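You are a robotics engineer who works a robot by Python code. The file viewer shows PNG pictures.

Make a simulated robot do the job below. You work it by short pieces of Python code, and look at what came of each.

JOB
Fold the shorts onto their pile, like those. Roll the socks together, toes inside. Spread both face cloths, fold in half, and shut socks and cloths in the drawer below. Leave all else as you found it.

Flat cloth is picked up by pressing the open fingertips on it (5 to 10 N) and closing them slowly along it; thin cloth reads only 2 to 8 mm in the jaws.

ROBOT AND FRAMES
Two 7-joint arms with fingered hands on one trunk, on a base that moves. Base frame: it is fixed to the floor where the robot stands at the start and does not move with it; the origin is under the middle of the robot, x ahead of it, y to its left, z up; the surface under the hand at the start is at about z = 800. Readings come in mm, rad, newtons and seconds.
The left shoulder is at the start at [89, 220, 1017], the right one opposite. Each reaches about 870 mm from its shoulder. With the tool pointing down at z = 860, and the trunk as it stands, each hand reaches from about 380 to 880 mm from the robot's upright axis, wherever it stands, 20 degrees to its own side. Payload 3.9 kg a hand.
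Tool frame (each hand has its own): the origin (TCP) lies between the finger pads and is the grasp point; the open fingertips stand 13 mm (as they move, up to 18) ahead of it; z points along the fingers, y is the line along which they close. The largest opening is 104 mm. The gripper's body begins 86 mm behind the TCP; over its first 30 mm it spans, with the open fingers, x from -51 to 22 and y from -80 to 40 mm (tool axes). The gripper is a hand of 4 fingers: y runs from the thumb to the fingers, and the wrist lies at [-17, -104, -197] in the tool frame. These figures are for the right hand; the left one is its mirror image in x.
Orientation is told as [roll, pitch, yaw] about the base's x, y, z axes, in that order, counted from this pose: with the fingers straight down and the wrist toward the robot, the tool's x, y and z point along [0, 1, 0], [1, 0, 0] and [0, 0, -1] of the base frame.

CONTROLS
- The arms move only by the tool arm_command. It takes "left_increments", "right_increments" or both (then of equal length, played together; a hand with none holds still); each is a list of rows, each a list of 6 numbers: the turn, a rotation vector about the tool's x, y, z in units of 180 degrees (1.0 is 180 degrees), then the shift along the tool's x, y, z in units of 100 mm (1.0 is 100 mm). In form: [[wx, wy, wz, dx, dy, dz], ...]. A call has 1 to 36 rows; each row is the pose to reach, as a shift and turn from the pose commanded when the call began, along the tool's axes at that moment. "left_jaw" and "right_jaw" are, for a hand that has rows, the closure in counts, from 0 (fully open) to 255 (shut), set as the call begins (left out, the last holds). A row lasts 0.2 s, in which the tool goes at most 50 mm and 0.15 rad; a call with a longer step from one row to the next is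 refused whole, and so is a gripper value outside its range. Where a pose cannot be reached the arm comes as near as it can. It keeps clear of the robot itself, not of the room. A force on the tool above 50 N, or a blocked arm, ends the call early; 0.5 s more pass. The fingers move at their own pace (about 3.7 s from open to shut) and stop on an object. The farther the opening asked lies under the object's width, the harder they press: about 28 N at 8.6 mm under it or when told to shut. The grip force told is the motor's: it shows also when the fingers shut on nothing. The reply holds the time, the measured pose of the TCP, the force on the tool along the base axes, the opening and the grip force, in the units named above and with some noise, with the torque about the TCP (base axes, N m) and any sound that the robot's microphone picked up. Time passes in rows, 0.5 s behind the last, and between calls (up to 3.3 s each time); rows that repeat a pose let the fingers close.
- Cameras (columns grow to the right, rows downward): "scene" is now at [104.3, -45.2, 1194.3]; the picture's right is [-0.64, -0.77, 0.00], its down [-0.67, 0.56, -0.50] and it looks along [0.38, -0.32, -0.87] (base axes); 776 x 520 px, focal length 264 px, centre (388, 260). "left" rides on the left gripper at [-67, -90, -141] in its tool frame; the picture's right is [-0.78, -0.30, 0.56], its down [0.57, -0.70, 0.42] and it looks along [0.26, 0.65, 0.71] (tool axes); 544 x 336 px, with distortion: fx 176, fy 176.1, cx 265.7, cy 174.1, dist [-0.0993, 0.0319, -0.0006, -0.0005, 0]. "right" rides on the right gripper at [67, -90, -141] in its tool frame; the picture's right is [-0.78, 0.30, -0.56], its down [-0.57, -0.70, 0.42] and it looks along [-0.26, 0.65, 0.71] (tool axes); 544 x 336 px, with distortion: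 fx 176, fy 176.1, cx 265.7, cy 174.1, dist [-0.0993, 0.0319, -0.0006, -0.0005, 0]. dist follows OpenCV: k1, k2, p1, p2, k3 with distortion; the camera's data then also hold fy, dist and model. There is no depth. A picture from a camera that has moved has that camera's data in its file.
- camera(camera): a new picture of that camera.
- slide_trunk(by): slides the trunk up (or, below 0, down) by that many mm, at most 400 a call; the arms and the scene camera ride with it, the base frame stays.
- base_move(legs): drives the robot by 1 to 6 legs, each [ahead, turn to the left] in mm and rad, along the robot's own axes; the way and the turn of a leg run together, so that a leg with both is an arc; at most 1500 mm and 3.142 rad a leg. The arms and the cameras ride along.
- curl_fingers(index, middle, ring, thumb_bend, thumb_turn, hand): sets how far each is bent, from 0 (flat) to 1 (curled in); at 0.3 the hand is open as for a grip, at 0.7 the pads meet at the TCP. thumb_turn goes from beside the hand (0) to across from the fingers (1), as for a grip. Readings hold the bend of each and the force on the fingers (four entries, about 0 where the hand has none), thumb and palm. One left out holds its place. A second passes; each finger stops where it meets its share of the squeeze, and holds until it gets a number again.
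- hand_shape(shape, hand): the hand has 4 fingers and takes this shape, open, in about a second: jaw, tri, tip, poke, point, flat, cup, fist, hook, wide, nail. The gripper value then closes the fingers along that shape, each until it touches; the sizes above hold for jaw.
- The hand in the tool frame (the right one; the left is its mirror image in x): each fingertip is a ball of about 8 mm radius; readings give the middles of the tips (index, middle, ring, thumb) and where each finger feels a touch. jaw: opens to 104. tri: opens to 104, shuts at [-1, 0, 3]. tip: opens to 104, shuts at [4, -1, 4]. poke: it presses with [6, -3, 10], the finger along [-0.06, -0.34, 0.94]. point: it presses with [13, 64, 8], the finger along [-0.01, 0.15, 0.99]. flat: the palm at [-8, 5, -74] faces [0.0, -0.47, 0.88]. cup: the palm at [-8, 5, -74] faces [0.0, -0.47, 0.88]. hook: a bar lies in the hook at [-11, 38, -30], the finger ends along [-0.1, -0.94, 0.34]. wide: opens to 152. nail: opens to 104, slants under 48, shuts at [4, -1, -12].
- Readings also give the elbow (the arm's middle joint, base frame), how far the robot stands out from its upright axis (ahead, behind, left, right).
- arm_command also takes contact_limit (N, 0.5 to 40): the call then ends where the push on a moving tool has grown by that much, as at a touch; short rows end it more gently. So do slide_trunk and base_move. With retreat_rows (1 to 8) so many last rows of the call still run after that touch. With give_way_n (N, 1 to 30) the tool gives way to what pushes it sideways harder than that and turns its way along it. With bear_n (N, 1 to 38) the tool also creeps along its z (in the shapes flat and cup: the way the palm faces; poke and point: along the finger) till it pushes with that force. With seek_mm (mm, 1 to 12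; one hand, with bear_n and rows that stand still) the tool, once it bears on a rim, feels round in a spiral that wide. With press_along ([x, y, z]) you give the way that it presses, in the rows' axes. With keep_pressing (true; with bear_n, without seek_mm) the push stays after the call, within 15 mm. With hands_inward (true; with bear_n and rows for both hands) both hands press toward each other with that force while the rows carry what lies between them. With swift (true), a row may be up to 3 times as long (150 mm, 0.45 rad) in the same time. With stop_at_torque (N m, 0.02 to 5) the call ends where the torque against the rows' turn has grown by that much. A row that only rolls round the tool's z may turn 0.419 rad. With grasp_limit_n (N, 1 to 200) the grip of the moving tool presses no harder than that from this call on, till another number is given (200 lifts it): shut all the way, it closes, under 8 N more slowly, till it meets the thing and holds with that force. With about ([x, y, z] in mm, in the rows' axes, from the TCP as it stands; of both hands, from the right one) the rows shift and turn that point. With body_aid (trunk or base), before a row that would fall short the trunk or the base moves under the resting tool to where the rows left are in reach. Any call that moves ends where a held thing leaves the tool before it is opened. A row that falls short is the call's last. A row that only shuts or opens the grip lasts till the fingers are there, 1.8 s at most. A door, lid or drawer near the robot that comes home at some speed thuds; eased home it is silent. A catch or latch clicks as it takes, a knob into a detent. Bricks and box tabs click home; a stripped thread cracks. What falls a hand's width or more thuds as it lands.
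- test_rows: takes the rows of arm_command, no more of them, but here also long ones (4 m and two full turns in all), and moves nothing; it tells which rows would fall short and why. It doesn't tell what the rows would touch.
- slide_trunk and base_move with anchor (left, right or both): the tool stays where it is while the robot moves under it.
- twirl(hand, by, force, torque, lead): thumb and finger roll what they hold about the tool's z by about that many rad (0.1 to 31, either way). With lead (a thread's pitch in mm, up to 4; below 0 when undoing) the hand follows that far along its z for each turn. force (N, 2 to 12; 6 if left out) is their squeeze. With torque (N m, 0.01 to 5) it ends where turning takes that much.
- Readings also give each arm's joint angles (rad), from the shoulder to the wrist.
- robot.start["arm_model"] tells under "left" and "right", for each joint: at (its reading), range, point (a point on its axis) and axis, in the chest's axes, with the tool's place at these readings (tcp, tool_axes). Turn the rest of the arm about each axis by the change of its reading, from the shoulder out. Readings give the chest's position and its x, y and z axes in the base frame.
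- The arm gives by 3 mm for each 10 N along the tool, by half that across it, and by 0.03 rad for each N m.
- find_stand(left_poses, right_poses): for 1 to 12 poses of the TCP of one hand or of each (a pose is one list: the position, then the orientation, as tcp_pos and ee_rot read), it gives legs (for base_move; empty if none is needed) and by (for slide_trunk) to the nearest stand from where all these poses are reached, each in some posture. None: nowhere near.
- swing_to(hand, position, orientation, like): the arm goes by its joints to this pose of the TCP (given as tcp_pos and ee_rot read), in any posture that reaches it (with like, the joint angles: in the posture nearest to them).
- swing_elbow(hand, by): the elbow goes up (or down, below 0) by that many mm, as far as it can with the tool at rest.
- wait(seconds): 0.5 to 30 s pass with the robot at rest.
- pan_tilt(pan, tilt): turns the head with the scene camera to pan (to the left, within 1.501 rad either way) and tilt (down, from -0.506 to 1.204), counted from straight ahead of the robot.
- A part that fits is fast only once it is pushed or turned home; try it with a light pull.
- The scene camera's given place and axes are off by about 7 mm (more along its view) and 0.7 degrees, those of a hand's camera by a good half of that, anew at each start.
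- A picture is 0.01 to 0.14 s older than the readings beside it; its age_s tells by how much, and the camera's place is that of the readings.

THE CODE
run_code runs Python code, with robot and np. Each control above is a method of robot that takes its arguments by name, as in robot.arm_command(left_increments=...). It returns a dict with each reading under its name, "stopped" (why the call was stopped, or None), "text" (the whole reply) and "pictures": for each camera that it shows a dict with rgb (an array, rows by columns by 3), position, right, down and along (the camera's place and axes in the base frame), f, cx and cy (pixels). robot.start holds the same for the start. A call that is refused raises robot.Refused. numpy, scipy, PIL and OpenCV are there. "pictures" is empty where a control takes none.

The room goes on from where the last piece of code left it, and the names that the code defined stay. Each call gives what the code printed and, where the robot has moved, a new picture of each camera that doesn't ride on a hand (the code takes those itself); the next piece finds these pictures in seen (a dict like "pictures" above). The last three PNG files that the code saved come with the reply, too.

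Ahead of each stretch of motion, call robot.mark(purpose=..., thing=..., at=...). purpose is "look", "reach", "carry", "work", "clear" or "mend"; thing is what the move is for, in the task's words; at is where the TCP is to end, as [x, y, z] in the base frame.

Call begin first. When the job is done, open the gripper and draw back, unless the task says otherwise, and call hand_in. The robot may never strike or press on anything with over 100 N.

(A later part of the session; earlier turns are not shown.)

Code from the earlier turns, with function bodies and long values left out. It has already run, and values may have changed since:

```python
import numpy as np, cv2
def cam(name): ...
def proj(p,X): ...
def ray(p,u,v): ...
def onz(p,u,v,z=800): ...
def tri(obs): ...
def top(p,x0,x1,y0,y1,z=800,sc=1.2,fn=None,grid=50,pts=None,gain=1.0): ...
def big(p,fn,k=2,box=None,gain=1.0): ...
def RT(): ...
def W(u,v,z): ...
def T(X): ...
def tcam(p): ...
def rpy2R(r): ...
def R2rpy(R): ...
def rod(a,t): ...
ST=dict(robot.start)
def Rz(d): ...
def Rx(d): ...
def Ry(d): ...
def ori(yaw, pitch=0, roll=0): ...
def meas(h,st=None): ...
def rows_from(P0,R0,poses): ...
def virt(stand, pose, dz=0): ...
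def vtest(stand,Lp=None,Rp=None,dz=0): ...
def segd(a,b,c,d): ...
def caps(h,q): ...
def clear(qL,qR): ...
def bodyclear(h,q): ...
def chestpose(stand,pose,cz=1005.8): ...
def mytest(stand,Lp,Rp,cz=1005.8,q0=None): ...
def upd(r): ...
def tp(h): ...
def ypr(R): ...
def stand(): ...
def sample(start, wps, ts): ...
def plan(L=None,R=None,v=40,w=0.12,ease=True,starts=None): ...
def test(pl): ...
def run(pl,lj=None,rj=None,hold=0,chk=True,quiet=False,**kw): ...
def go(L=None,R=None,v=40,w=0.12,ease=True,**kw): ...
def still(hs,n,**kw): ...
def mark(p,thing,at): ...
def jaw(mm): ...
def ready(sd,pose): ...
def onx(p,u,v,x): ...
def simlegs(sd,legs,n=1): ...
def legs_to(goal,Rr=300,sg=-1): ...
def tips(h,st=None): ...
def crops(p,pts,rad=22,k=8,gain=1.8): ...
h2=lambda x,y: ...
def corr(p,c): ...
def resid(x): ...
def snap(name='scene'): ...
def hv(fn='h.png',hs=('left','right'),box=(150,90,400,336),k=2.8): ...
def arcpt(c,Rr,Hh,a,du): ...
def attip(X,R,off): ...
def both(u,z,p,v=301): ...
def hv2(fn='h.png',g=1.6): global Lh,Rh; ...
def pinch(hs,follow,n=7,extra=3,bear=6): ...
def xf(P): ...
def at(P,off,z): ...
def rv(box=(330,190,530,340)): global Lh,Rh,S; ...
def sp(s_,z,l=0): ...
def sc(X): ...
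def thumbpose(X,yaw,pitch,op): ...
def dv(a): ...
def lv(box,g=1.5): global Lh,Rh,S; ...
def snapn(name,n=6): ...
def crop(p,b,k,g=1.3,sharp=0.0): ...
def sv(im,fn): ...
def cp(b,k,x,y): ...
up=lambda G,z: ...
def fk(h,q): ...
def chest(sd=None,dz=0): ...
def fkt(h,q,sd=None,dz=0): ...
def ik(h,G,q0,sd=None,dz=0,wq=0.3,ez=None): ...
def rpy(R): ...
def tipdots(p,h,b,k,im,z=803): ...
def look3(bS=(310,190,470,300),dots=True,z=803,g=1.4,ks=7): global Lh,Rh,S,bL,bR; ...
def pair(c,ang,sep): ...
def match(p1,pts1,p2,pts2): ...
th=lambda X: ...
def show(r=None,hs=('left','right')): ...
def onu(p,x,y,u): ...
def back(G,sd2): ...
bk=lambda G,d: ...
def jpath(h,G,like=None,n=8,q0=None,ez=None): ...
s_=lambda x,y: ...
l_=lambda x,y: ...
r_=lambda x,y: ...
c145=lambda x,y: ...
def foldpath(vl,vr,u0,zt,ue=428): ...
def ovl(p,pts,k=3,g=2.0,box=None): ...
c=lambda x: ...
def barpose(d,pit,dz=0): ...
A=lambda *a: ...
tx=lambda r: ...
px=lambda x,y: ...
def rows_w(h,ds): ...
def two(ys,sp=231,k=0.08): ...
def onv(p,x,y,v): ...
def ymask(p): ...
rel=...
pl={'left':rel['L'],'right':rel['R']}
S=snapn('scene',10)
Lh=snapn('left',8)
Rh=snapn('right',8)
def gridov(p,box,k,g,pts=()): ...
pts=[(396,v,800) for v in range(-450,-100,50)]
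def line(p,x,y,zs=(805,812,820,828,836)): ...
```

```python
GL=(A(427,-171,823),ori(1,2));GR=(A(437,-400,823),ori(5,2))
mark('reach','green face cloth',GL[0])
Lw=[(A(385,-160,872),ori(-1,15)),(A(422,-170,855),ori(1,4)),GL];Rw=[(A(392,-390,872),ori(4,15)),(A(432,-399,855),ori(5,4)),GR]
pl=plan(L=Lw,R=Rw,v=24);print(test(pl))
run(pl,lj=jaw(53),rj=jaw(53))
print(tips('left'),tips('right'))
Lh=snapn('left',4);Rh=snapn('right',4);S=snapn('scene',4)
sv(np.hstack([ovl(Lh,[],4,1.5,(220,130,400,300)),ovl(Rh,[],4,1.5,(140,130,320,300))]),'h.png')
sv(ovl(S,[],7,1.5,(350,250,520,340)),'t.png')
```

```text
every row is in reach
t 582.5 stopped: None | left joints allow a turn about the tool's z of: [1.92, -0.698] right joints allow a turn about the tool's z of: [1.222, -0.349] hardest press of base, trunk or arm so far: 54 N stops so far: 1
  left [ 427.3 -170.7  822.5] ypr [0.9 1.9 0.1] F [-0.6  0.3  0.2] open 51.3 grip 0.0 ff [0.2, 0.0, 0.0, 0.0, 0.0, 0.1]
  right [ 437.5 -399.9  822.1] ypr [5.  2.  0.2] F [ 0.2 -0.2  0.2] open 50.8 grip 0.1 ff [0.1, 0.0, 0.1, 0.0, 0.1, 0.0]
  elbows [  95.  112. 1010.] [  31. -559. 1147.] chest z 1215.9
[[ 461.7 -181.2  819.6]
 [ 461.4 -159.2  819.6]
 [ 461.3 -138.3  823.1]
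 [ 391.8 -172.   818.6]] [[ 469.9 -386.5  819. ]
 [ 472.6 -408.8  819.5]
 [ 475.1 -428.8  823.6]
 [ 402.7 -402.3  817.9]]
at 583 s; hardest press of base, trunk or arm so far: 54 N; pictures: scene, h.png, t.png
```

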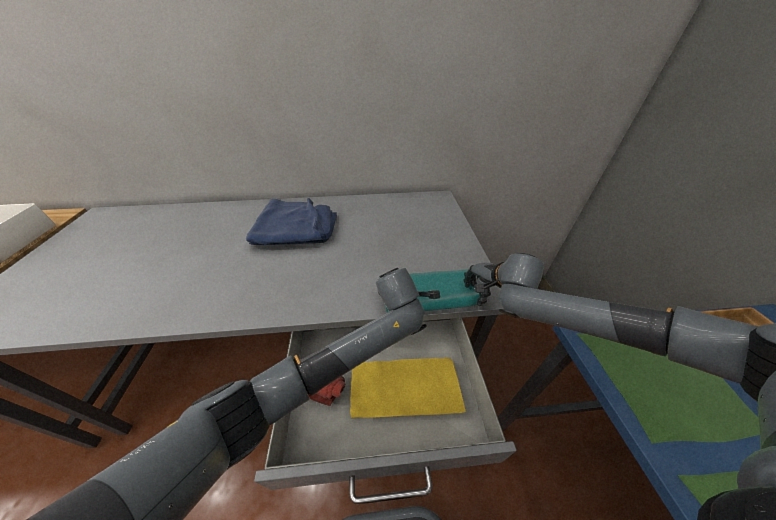

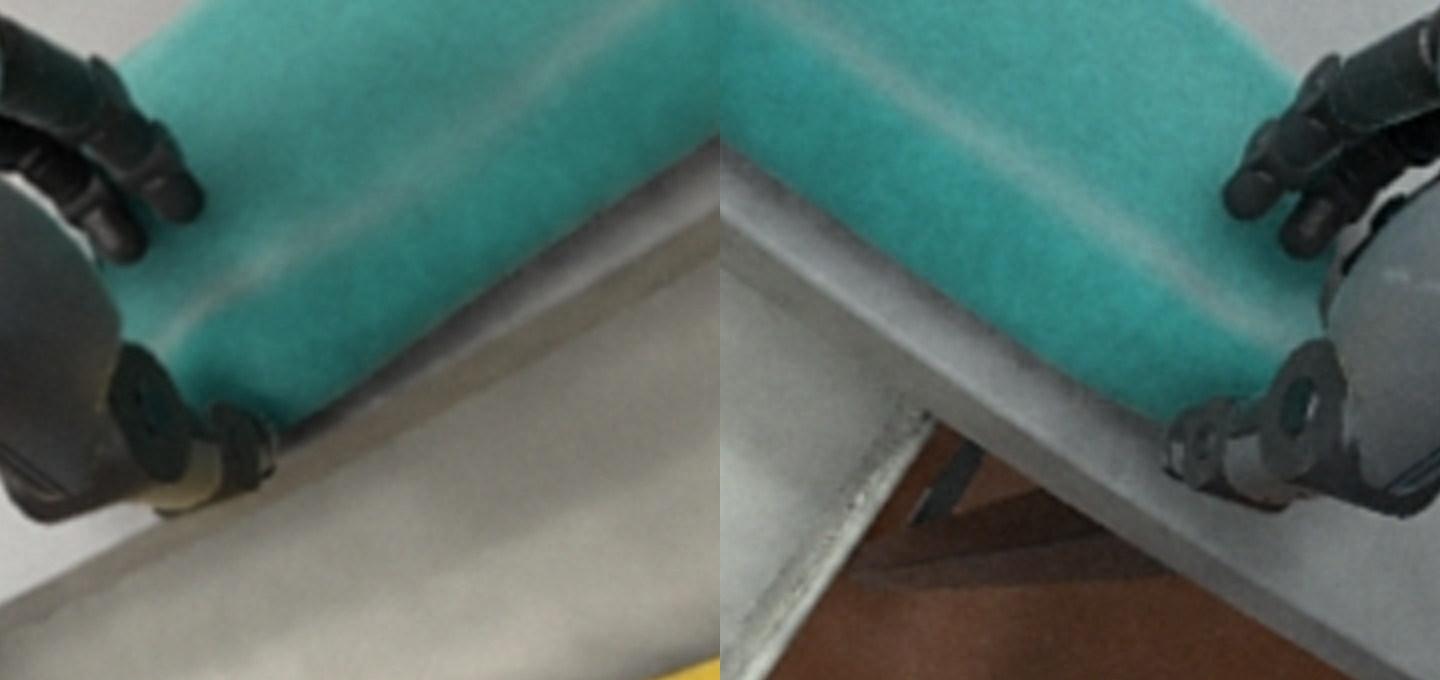

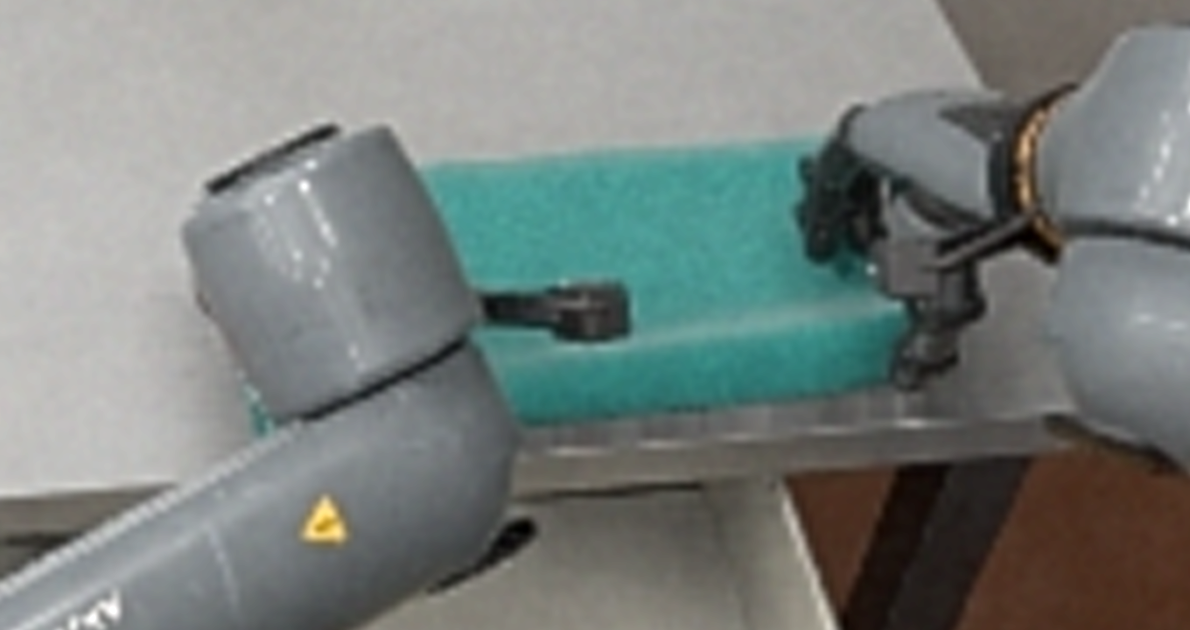

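```python
rows=[[0,0,0,0,0,0.005]]*11
r=upd(robot.arm_command(left_increments=rows,right_increments=rows,left_jaw=255,right_jaw=255));show(r)
print(tips('left'),tips('right'))
Lh=snapn('left',4);Rh=snapn('right',4);S=snapn('scene',4)
sv(np.hstack([ovl(Lh,[],2,1.5,(160,0,544,336)),ovl(Rh,[],2,1.5,(0,0,384,336))]),'h.png')
a=top(Lh,380,600,-470,-100,z=806,sc=2.2,gain=1.3);b=top(Rh,380,600,-470,-100,z=806,sc=2.2,gain=1.3);sv(np.vstack([a,b]),'u.png')
```

```text
t 587.9 stopped: None | left joints allow a turn about the tool's z of: [1.92, -0.698] right joints allow a turn about the tool's z of: [1.222, -0.349] hardest press of base, trunk or arm so far: 54 N stops so far: 1
  left [ 427.9 -171.   822.6] ypr [0.9 2.  0. ] F [-1.2  0.4  2. ] open 0.0 grip 27.7 ff [0.1, 0.0, 0.0, 0.1, 0.1, 0.0]
  right [ 437.1 -399.7  821.7] ypr [4.9 2.1 0.1] F [-0.1  0.1  0.4] open 0.0 grip 28.0 ff [0.0, 0.0, 0.0, 0.1, 0.0, 0.0]
  elbows [  95.  112. 1011.] [  31. -559. 1146.] chest z 1215.9
[[ 433.1 -178.1  818.1]
 [ 436.  -160.2  818.1]
 [ 427.6 -141.8  822. ]
 [ 414.3 -171.9  819.1]] [[ 441.6 -392.8  817.8]
 [ 444.8 -410.8  817.6]
 [ 439.4 -428.6  821.8]
 [ 426.4 -400.8  817.6]]
at 588 s; hardest press of base, trunk or arm so far: 54 N; pictures: scene, h.png, u.png
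```

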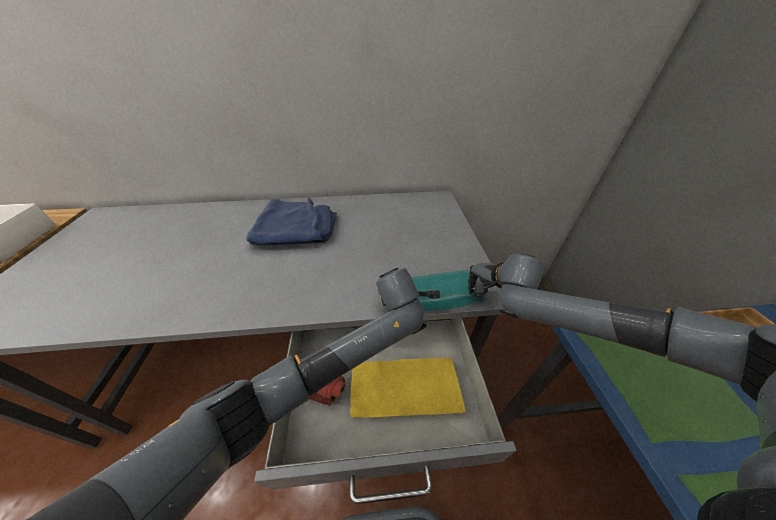

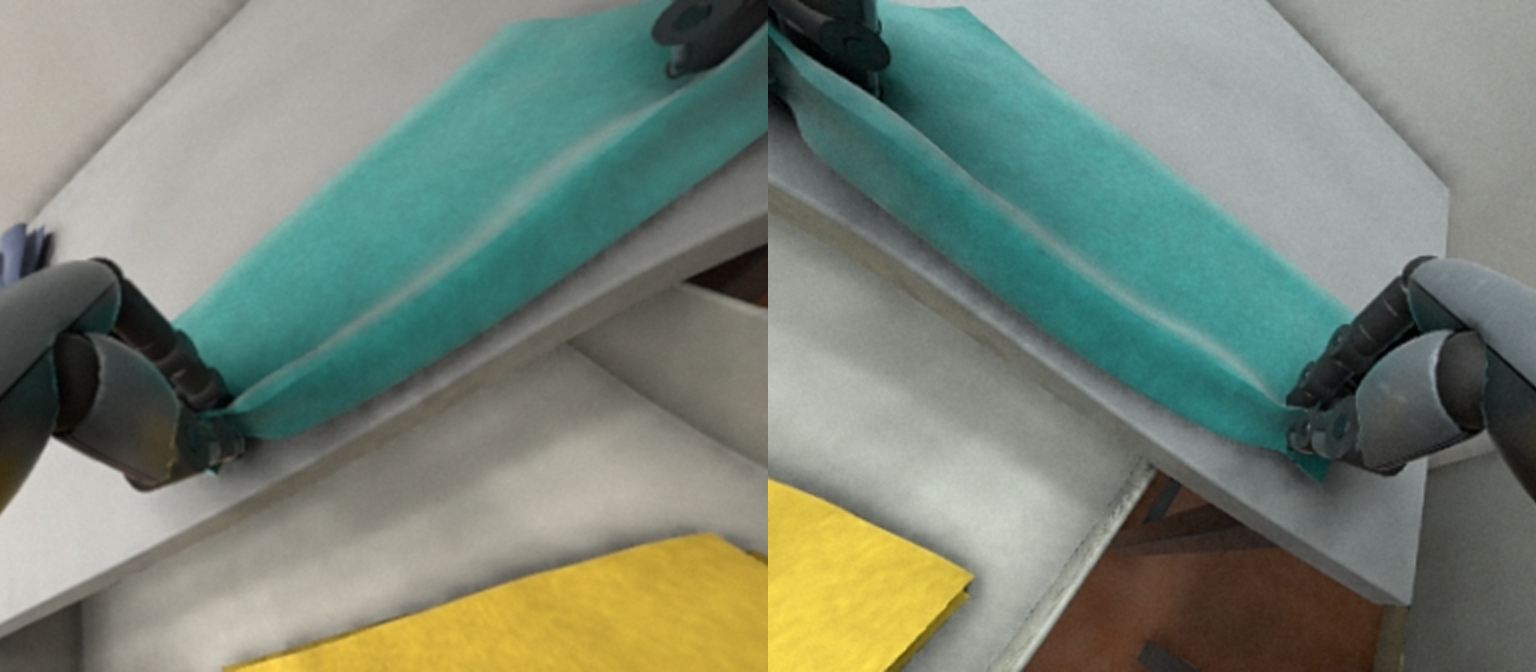

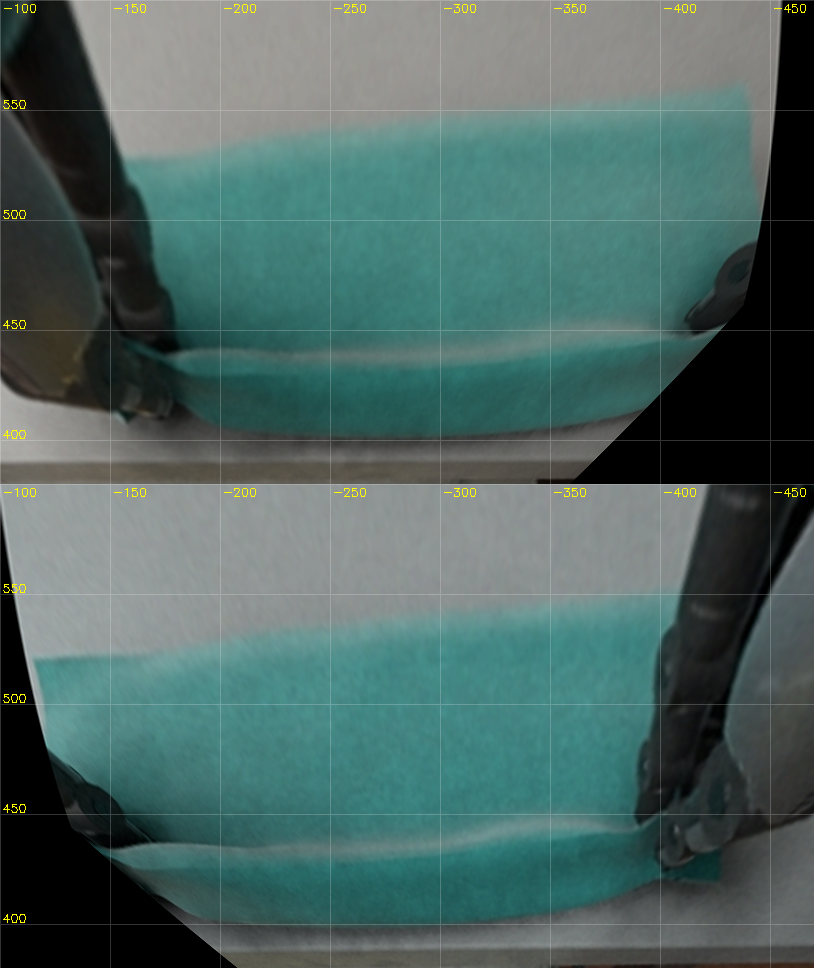

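```python
Lh=snapn('left',10);Rh=snapn('right',10);S=snapn('scene',8)
sv(np.hstack([gridov(Lh,(240,165,350,250),7,1.9),gridov(Rh,(200,165,310,250),7,1.9)]),'h.png')
sv(np.hstack([gridov(Lh,(434,0,544,90),7,1.9),gridov(Rh,(0,0,110,90),7,1.9)]),'u.png')
sv(gridov(S,(370,260,500,325),9,1.5),'t.png')
```

```text
at 588 s; hardest press of base, trunk or arm so far: 54 N; pictures: h.png, u.png, t.png
```

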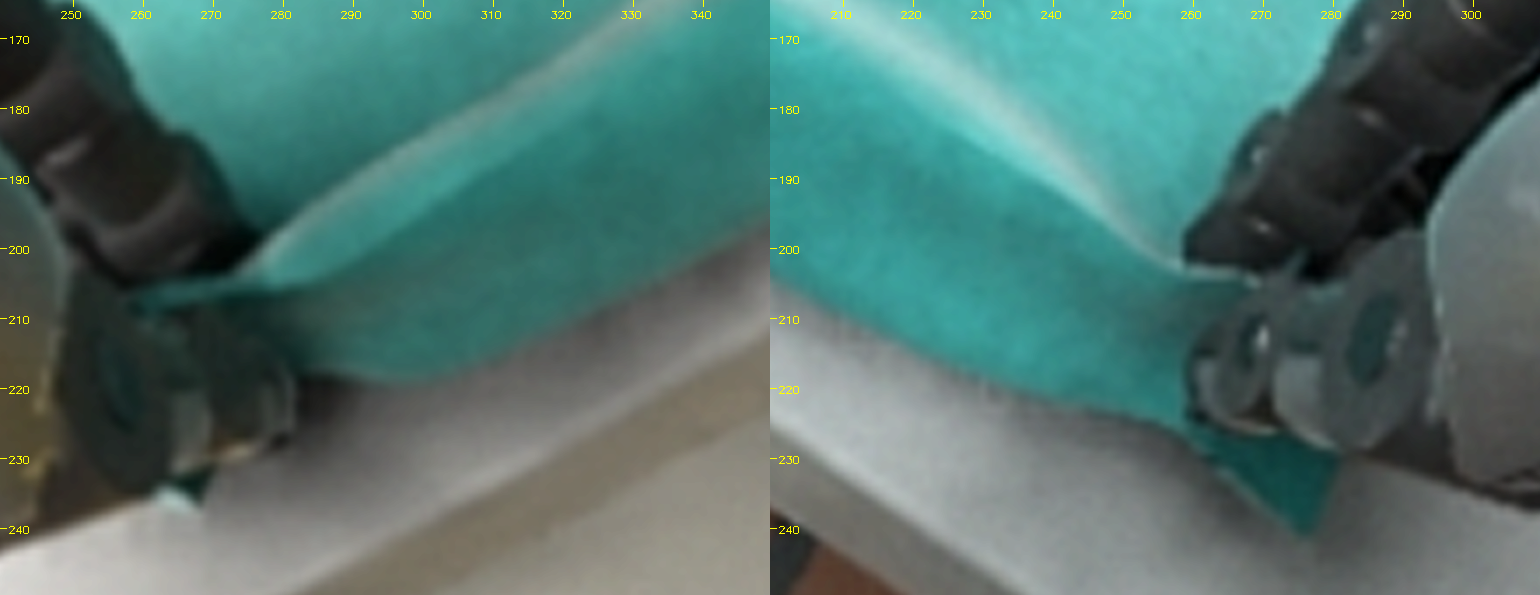

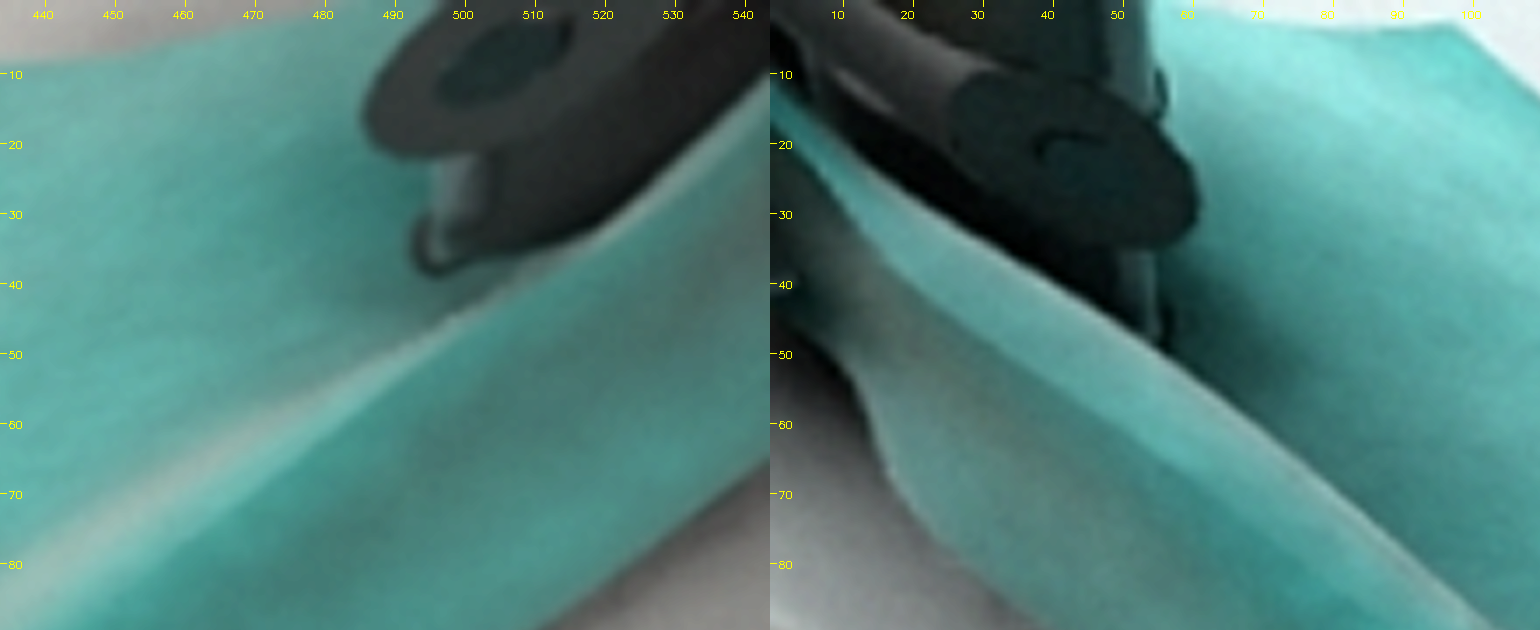

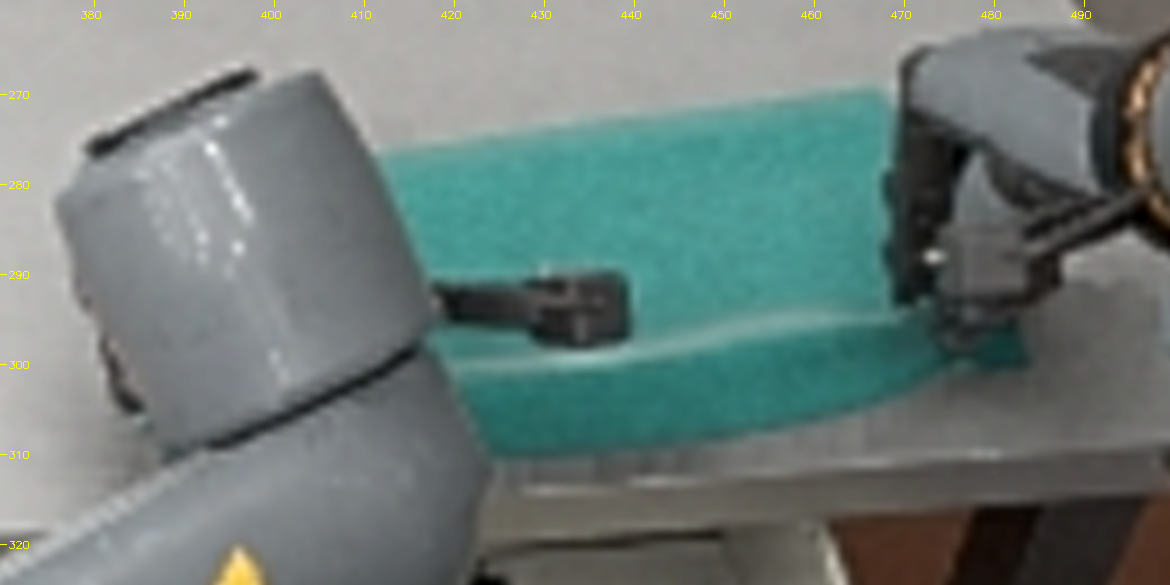

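```python
def epi(pa,xy,pb,poly):
    o=np.asarray(pa['position']);d=ray(pa,*xy);ts=np.arange(100,420,0.5);X=o+ts[:,None]*d;uv=proj(pb,X)
    poly=np.array(poly,float);dense=np.concatenate([np.linspace(poly[i],poly[i+1],60) for i in range(len(poly)-1)])
    D=np.linalg.norm(uv[:,None]-dense[None],axis=2).min(1);i=D.argmin();return X[i].round(1),round(float(D[i]),1)
silR=[(0,12),(15,24),(35,37),(57,50),(80,68),(102,90)]
for xy in ((266,205),(275,202),(290,190),(310,178)): print('left ridge',epi(Lh,xy,Rh,silR))
silL=[(544,9),(520,31),(505,38),(480,51),(455,64),(434,75)]
for xy in ((266,203),(256,200),(245,189),(230,176)): print('right ridge',epi(Rh,xy,Lh,silL))
print('hem L',[onz(Rh,98,3,z).round() for z in (805,810,815)],'hem R',[onz(Lh,160+520/2,20/2,z).round() for z in (805,810,815)],[onz(S,467.5,269,z).round() for z in (805,810)],[onz(S,412,276,z).round() for z in (805,810)])
print('front',[onz(Lh,298,219,z).round() for z in (805,810)],[onz(Lh,283,218,z).round() for z in (805,810)],[onz(Lh,268,237,z).round() for z in (805,810,820)],[onz(Rh,276,241,z).round() for z in (805,810,820)])
```

```text
left ridge (array([ 467. , -149.3,  770.3]), 4.0)
left ridge (array([ 449.3, -171.8,  790.8]), 1.2)
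left ridge (array([ 429.4, -203.8,  823.5]), 4.1)
left ridge (array([ 412.3, -228.1,  847. ]), 3.6)
right ridge (array([ 434.7, -390.1,  826.3]), 0.1)
right ridge (array([ 420.5, -375.5,  839.6]), 4.4)
right ridge (array([ 411.2, -359.5,  854.5]), 2.3)
right ridge (array([ 402.1, -344.5,  867.5]), 1.9)
hem L [array([ 522., -114.,  805.]), array([ 516., -121.,  810.]), array([ 510., -129.,  815.])] hem R [array([ 555., -441.,  805.]), array([ 548., -435.,  810.]), array([ 541., -428.,  815.])] [array([ 559., -428.,  805.]), array([ 554., -425.,  810.])] [array([ 546., -237.,  805.]), array([ 541., -236.,  810.])]
front [array([ 409., -194.,  805.]), array([ 406., -195.,  810.])] [array([ 418., -180.,  805.]), array([ 415., -182.,  810.])] [array([ 408., -157.,  805.]), array([ 406., -160.,  810.]), array([ 401., -165.,  820.])] [array([ 420., -427.,  805.]), array([ 417., -424.,  810.]), array([ 412., -418.,  820.])]
at 588 s; hardest press of base, trunk or arm so far: 54 N; pictures: none, as the robot has not moved
```

```python
mark('carry','green face cloth',(207,-60,700))
up_=two([(422,-171,865,8),(385,-168,915,20),(335,-145,928,28),(330,-90,905,30),(350,-62,865,32),(360,-60,848,33)],sp=229)
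up_['R'][0]=(up_['R'][0][0]+[7,0,0],ori(5,8));up_['R'][1]=(up_['R'][1][0]+[3,0,0],ori(4,20))
up_['L'][0]=(up_['L'][0][0],ori(0,8))
pl=plan(**up_,v=22);print(test(pl))
run(pl,hold=2)
Lh=snapn('left',2);Rh=snapn('right',2);Lh=snapn('left',4);Rh=snapn('right',4);S=snapn('scene',4)
sv(np.hstack([ovl(Lh,[],2,2.0,(160,0,544,336)),ovl(Rh,[],2,2.0,(0,0,384,336))]),'h.png')
sv(ovl(S,[],5,1.7,(280,270,500,420)),'t.png')
```

```text
every row is in reach
t 591.7 stopped: None | left joints allow a turn about the tool's z of: [4.014, -1.571] right joints allow a turn about the tool's z of: [2.443, -5.934] hardest press of base, trunk or arm so far: 54 N stops so far: 1
  left [360.1 -60.  846.9] ypr [-2.9 32.9 -0.2] F [-1.3  0.2 -0.2] open 0.0 grip 27.9 ff [0.1, 0.1, 0.0, 0.0, 0.0, 0.1]
  right [ 359.9 -289.   847.4] ypr [ 3.  32.8  0. ] F [ 0.5 -0.5  1.4] open 0.0 grip 28.2 ff [0.1, 0.1, 0.0, 0.1, 0.0, 0.0]
  elbows [ 13. 273. 996.] [ -67. -549. 1052.] chest z 1215.7
at 600 s; hardest press of base, trunk or arm so far: 54 N; pictures: scene, h.png, t.png
```

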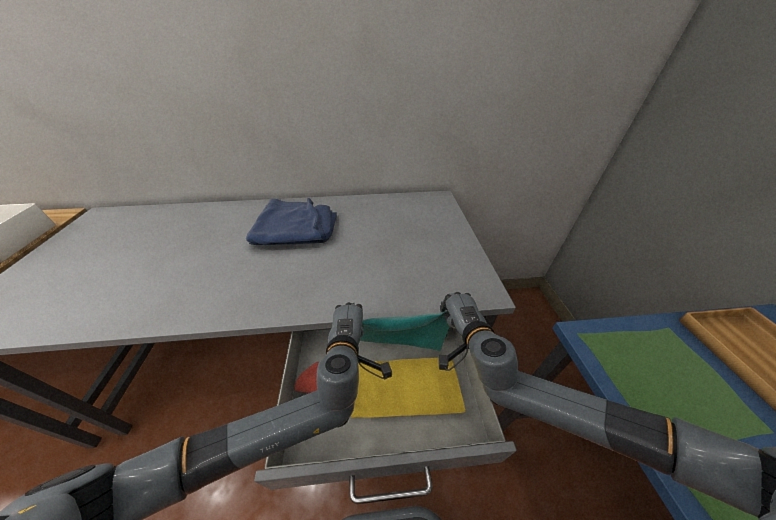

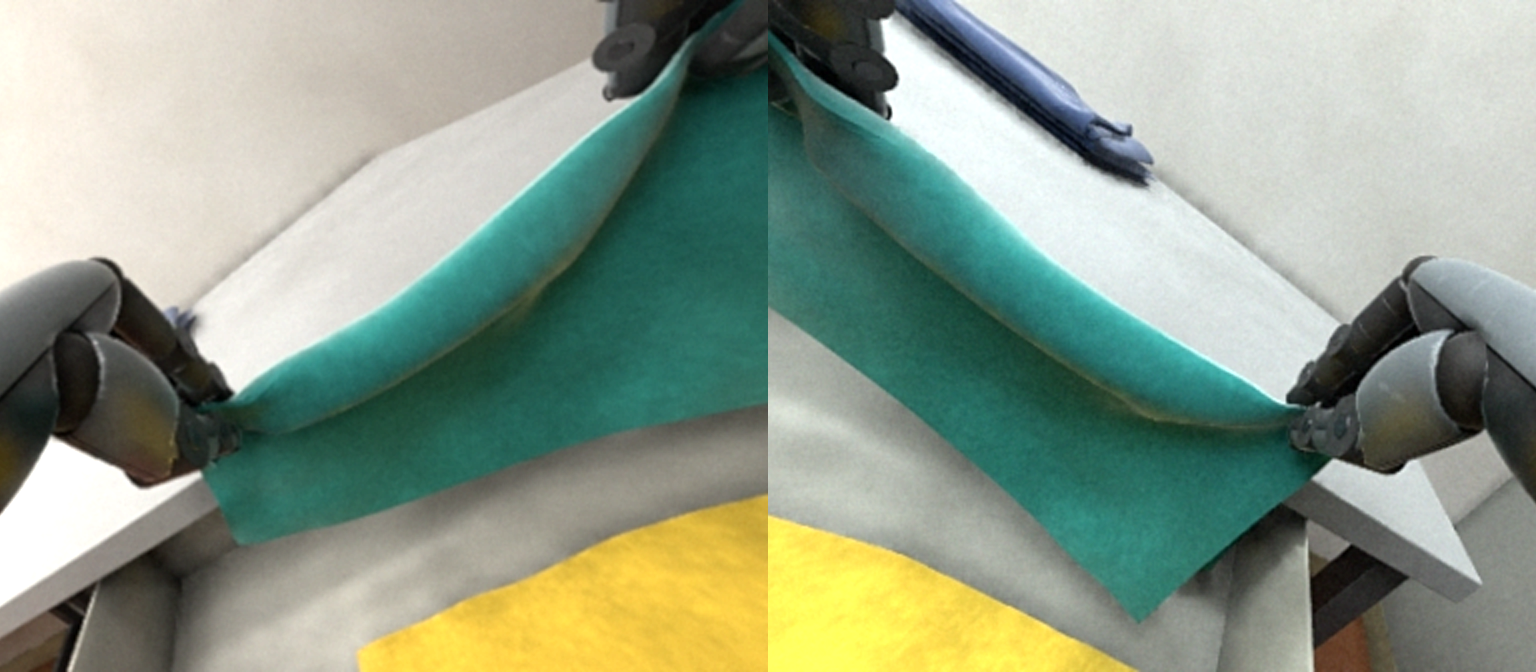

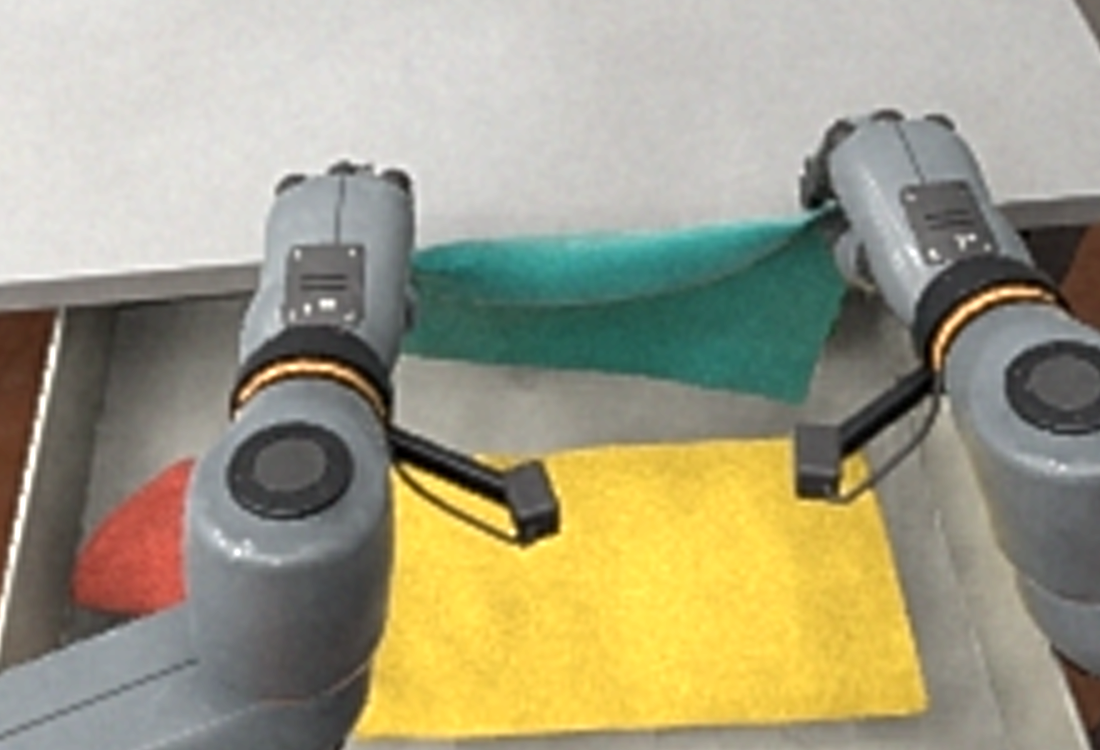

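```python
Lh=snapn('left',8);Rh=snapn('right',8);S=snapn('scene',8)
print('R corner',tri([(Rh,185.5,310.5),(S,440.1,350.1)]))
for uu in (345,360,375,390):
    print(uu,'Lc',onu(Lh,278.5,271,uu).round(),'Rc',onu(Rh,185.5,310.5,uu).round(),'mid L',onu(Lh,160+560/2,447/2,uu).round(),'mid S',onu(S,280+560/5,270+368/5,uu).round(),'S left',onu(S,280+412/5,270+355/5,uu).round())
print(tips('left'),tips('right'))
sv(np.hstack([gridov(Lh,(235,170,365,290),6,2.6),gridov(Rh,(170,180,300,300),6,2.6)]),'h.png')
sv(np.hstack([gridov(Lh,(414,0,544,120),6,2.6),gridov(Rh,(0,0,130,120),6,2.6)]),'u.png')
```

```text
R corner (array([ 405.1, -325. ,  569. ]), [1.8854853188441647, 1.8854853188442677])
345 Lc [345. -30. 784.] Rc [ 345. -294.  674.] mid L [ 345. -191.  730.] mid S [ 345. -149.  746.] S left [345. -68. 774.]
360 Lc [360. -20. 769.] Rc [ 360. -301.  648.] mid L [ 360. -198.  710.] mid S [ 360. -151.  720.] S left [360. -66. 749.]
375 Lc [375. -10. 755.] Rc [ 375. -308.  622.] mid L [ 375. -206.  690.] mid S [ 375. -153.  694.] S left [375. -65. 724.]
390 Lc [390.  -0. 741.] Rc [ 390. -316.  596.] mid L [ 390. -214.  670.] mid S [ 390. -155.  668.] S left [390. -64. 699.]
[[368.2 -67.3 846.6]
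 [370.9 -49.8 847.6]
 [362.1 -30.8 846.4]
 [353.1 -60.5 838.4]] [[ 368.2 -281.7  847.2]
 [ 371.  -299.6  846.7]
 [ 361.2 -318.   847.5]
 [ 354.5 -291.2  838.8]]
at 614 s; hardest press of base, trunk or arm so far: 54 N; pictures: h.png, u.png
```

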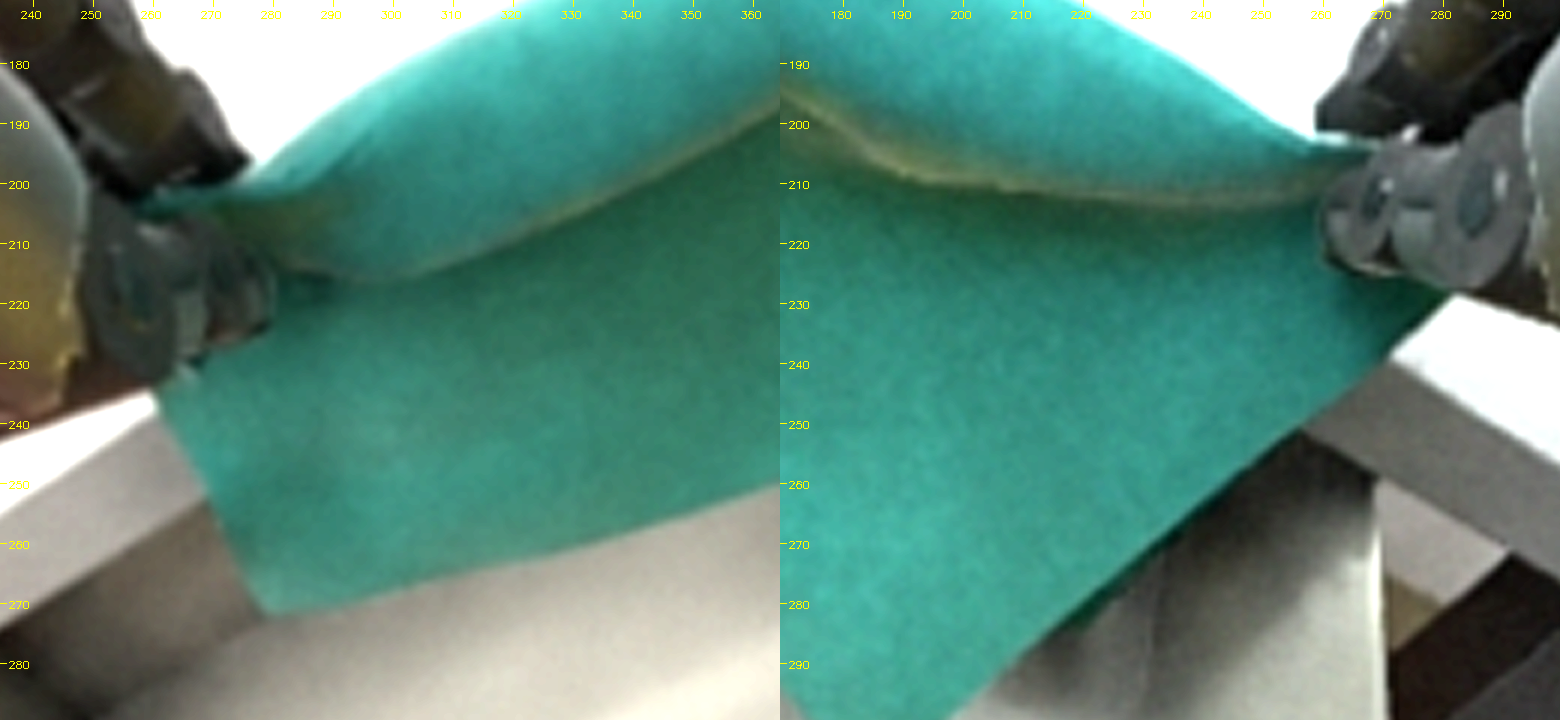

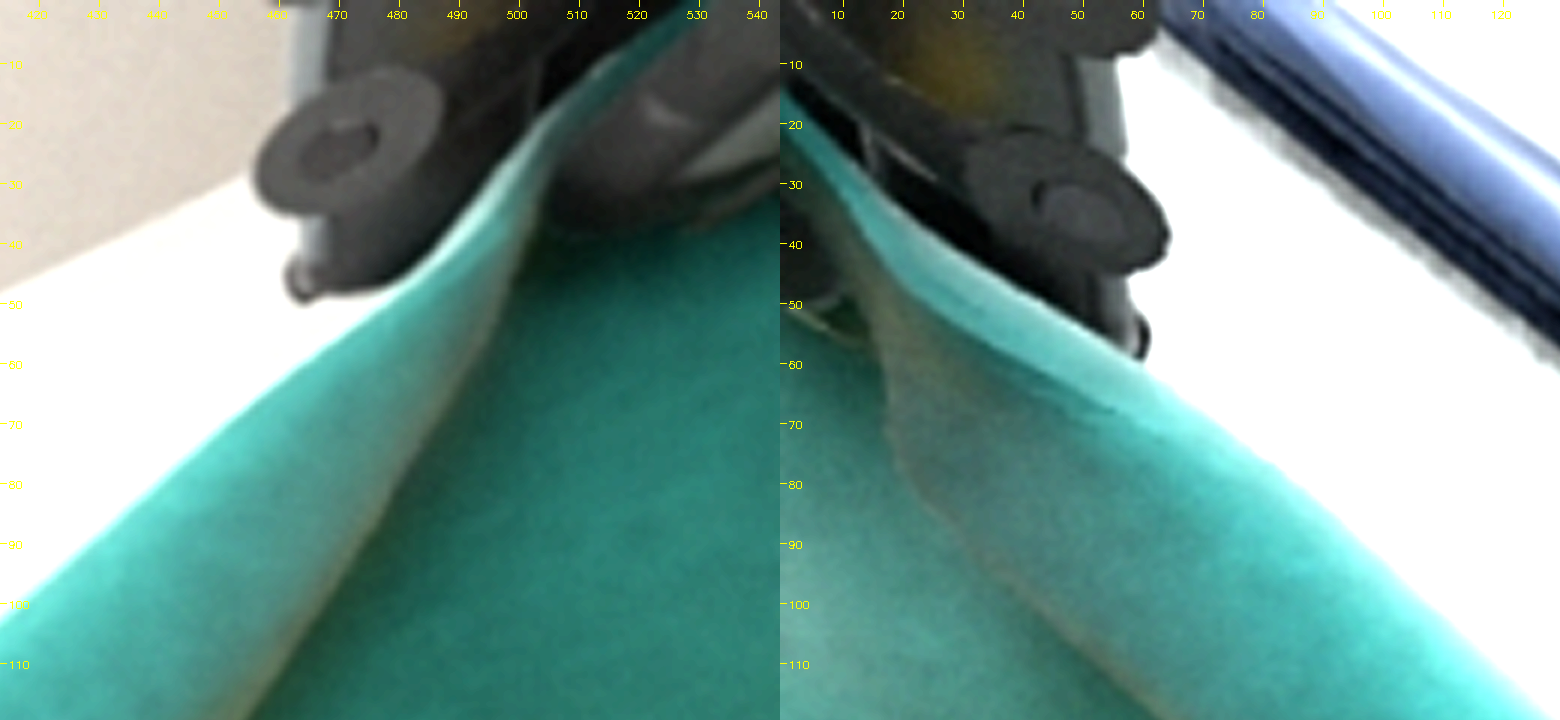

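```python
back=two([(335,-60,905,32),(360,-60,975,30),(480,-60,990,30),(630,-60,985,32),(648,-60,962,32)],sp=229)
lay2=two([(605,-60,948,30),(555,-60,925,28),(505,-60,880,28),(462,-60,835,32),(445,-60,822,35)],sp=229)
print(test(plan(L=back['L']+lay2['L'],R=back['R']+lay2['R'],v=30)))
for h,k in(('left','L'),('right','R')):
    q=np.array(ST[h+'_joint angles'])
    for G in back[k]+lay2[k]:
        q,e,pts,m=ik(h,G,q);print('  ',G[0].round(),np.round(q,2).tolist(),round(e,1),pts[3].round(),round(m,2))
```

```text
every row is in reach
   [335. -60. 905.] [0.42, 0.69, -1.18, 2.03, -0.58, -1.24, 1.51] 0.0 [  12.  285. 1003.] 0.48
   [360. -60. 975.] [0.53, 0.68, -1.07, 2.13, -0.34, -1.34, 1.35] 0.0 [  45.  280. 1022.] 0.38
   [480. -60. 990.] [0.74, 0.6, -0.99, 1.77, -0.15, -1.14, 1.3] 0.0 [  99.  248. 1050.] 0.74
   [630. -60. 985.] [1.02, 0.38, -1.01, 1.04, -0.08, -0.73, 1.32] 0.0 [ 155.  167. 1093.] 0.78
   [648. -60. 962.] [1.06, 0.3, -1.04, 0.84, -0.12, -0.62, 1.38] 0.0 [ 158.  143. 1094.] 0.7
   [605. -60. 948.] [0.95, 0.39, -1.03, 1.11, -0.12, -0.77, 1.35] 0.0 [ 143.  178. 1074.] 0.8
   [555. -60. 925.] [0.83, 0.46, -1.04, 1.33, -0.15, -0.88, 1.36] 0.0 [ 121.  206. 1053.] 0.86
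   [505. -60. 880.] [0.69, 0.49, -1.07, 1.44, -0.29, -0.91, 1.45] 0.0 [  90.  223. 1026.] 0.9
   [462. -60. 835.] [0.57, 0.5, -1.13, 1.46, -0.56, -0.9, 1.64] 0.0 [  58.  232. 1002.] 0.91
   [445. -60. 822.] [0.52, 0.51, -1.15, 1.45, -0.7, -0.91, 1.74] 0.0 [ 45. 236. 995.] 0.91
   [ 335. -289.  905.] [0.11, 1.19, -0.88, 2.17, -0.58, -0.86, 1.7] 0.0 [ -75. -572. 1089.] 0.34
   [ 360. -289.  975.] [0.27, 1.29, -0.83, 2.29, -0.24, -0.93, 1.55] 0.0 [ -46. -582. 1127.] 0.22
   [ 480. -289.  990.] [0.59, 1.1, -0.9, 1.93, -0.02, -0.83, 1.38] 0.0 [  31. -545. 1111.] 0.58
   [ 630. -289.  985.] [0.9, 0.76, -0.99, 1.23, 0.07, -0.55, 1.26] 0.0 [ 121. -458. 1107.] 1.16
   [ 648. -289.  962.] [0.92, 0.67, -0.99, 1.06, 0.02, -0.46, 1.28] 0.0 [ 130. -434. 1098.] 1.03
   [ 605. -289.  948.] [0.82, 0.77, -0.98, 1.3, 0.01, -0.56, 1.3] 0.0 [ 105. -467. 1091.] 1.17
   [ 555. -289.  925.] [0.7, 0.86, -0.97, 1.5, -0.03, -0.65, 1.34] 0.0 [  75. -493. 1081.] 1.02
   [ 505. -289.  880.] [0.52, 0.87, -0.93, 1.59, -0.22, -0.65, 1.44] 0.0 [  36. -505. 1055.] 0.92
   [ 462. -289.  835.] [0.32, 0.81, -0.86, 1.58, -0.59, -0.59, 1.63] 0.0 [ -10. -502. 1020.] 0.93
   [ 445. -289.  822.] [0.24, 0.79, -0.82, 1.56, -0.81, -0.56, 1.76] 0.0 [ -31. -499. 1008.] 0.95
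at 618 s; hardest press of base, trunk or arm so far: 54 N; pictures: scene
```

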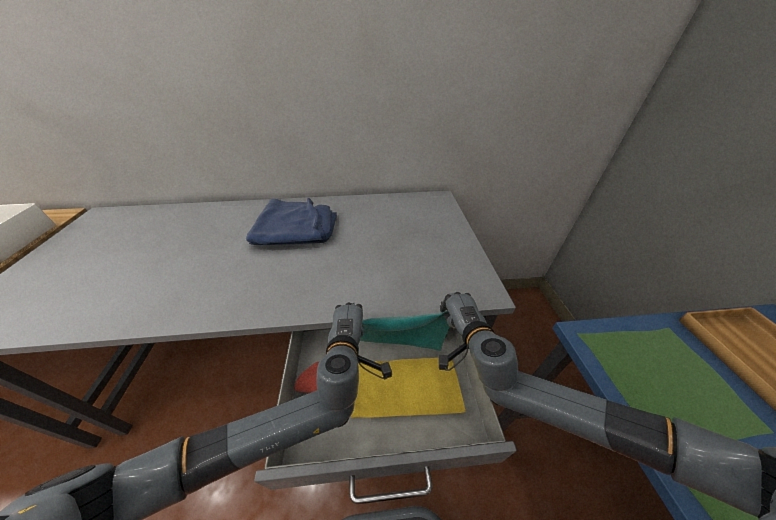

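```python
mark('mend','green face cloth',(445,-60,822))
go(**back,v=34,hold=2)
Lh=snapn('left',2);Rh=snapn('right',2)
sv(np.hstack([ovl(Lh,[],2,1.6,(160,0,544,336)),ovl(Rh,[],2,1.6,(0,0,384,336))]),'h.png')
```

```text
t 622.6 stopped: None | left joints allow a turn about the tool's z of: [0.698, -0.698] right joints allow a turn about the tool's z of: [1.396, -1.047] hardest press of base, trunk or arm so far: 54 N stops so far: 1
  left [647.2 -60.3 964. ] ypr [-2.8 32.5  0.1] F [-1.3 -0.  -0.1] open 0.0 grip 28.5 ff [0.0, 0.0, 0.0, 0.1, 0.0, 0.1]
  right [ 647.8 -287.3  963.1] ypr [ 3.2 31.9  0.1] F [ 0.5 -0.3  1. ] open 0.0 grip 28.1 ff [0.0, 0.0, 0.1, 0.0, 0.0, 0.0]
  elbows [ 156.  143. 1091.] [ 131. -433. 1098.] chest z 1215.3
at 623 s; hardest press of base, trunk or arm so far: 54 N; pictures: scene, h.png
```

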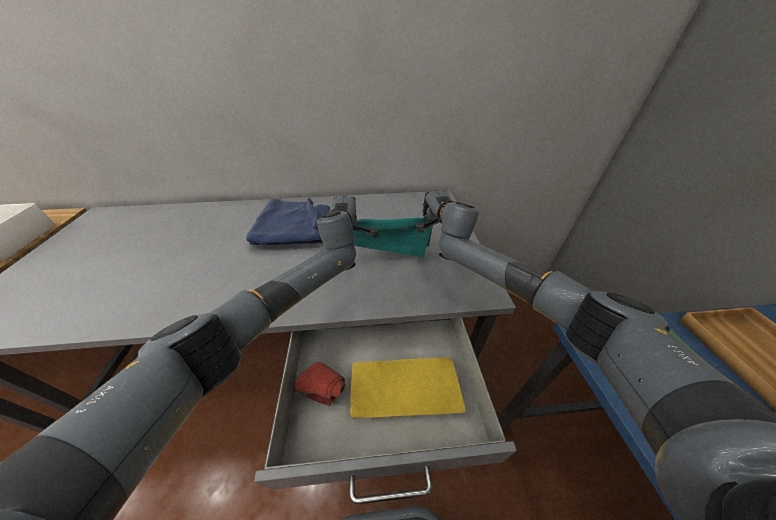

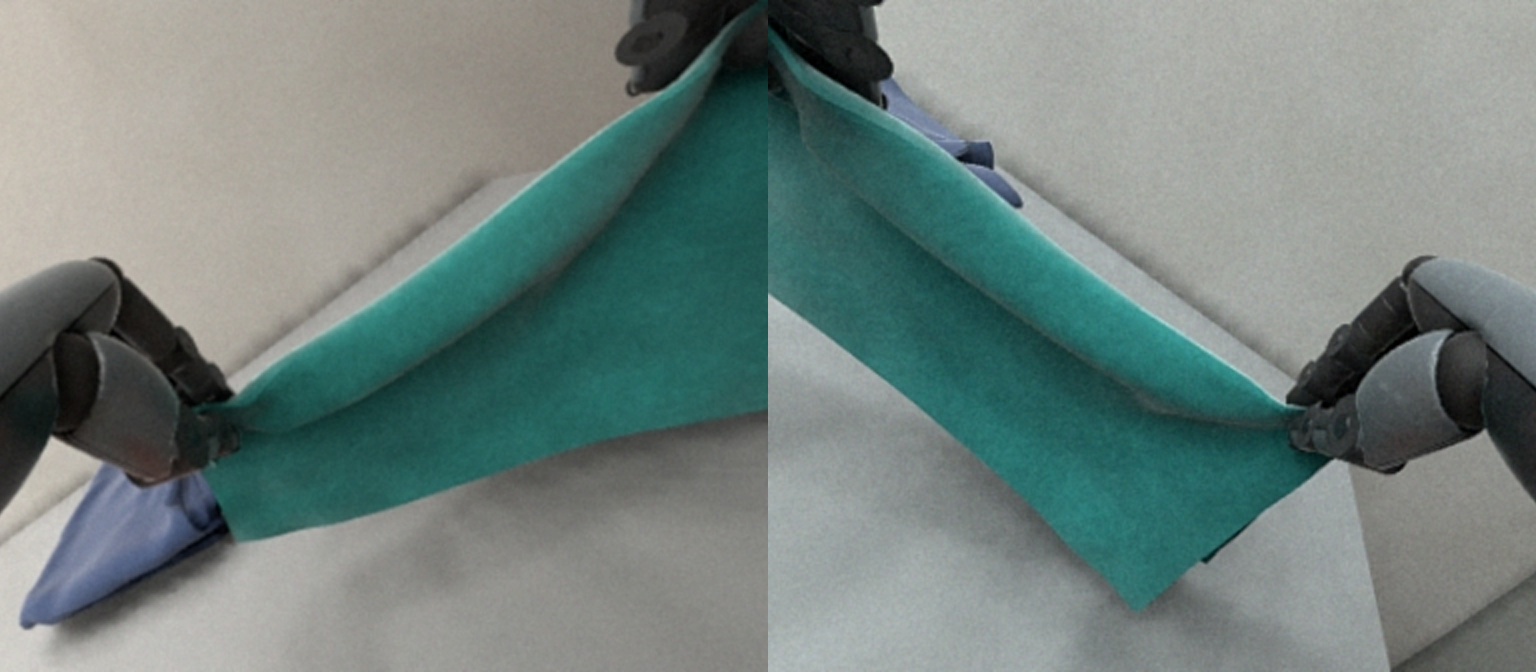

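```python
lay2=two([(600,-60,953,30),(550,-60,930,28),(502,-60,885,28),(462,-60,836,31),(445,-60,823,33)],sp=228)
go(**lay2,v=18)
Lh=snapn('left',3);Rh=snapn('right',3);S=snapn('scene',6)
sv(np.hstack([ovl(Lh,[],2,1.6,(160,0,544,336)),ovl(Rh,[],2,1.6,(0,0,384,336))]),'h.png')
top(S,360,680,-400,60,z=806,sc=2.4,fn='t.png',gain=1.4);
```

```text
t 626.5 stopped: None | left joints allow a turn about the tool's z of: [5.061, -1.571] right joints allow a turn about the tool's z of: [2.967, -5.934] hardest press of base, trunk or arm so far: 54 N stops so far: 1
  left [444.1 -59.2 823.8] ypr [-2.9 32.8 -0.2] F [-1.3  0.3  0.8] open 0.0 grip 28.6 ff [0.0, 0.0, 0.0, 0.1, 0.1, 0.0]
  right [ 445.7 -288.3  822.9] ypr [ 2.9 33.2 -0.4] F [ 1.1 -0.6  1.2] open 0.0 grip 27.4 ff [0.0, 0.0, 0.0, 0.0, 0.1, 0.0]
  elbows [ 40. 234. 990.] [ -27. -499. 1009.] chest z 1215.2
at 626 s; hardest press of base, trunk or arm so far: 54 N; pictures: scene, h.png, t.png
```

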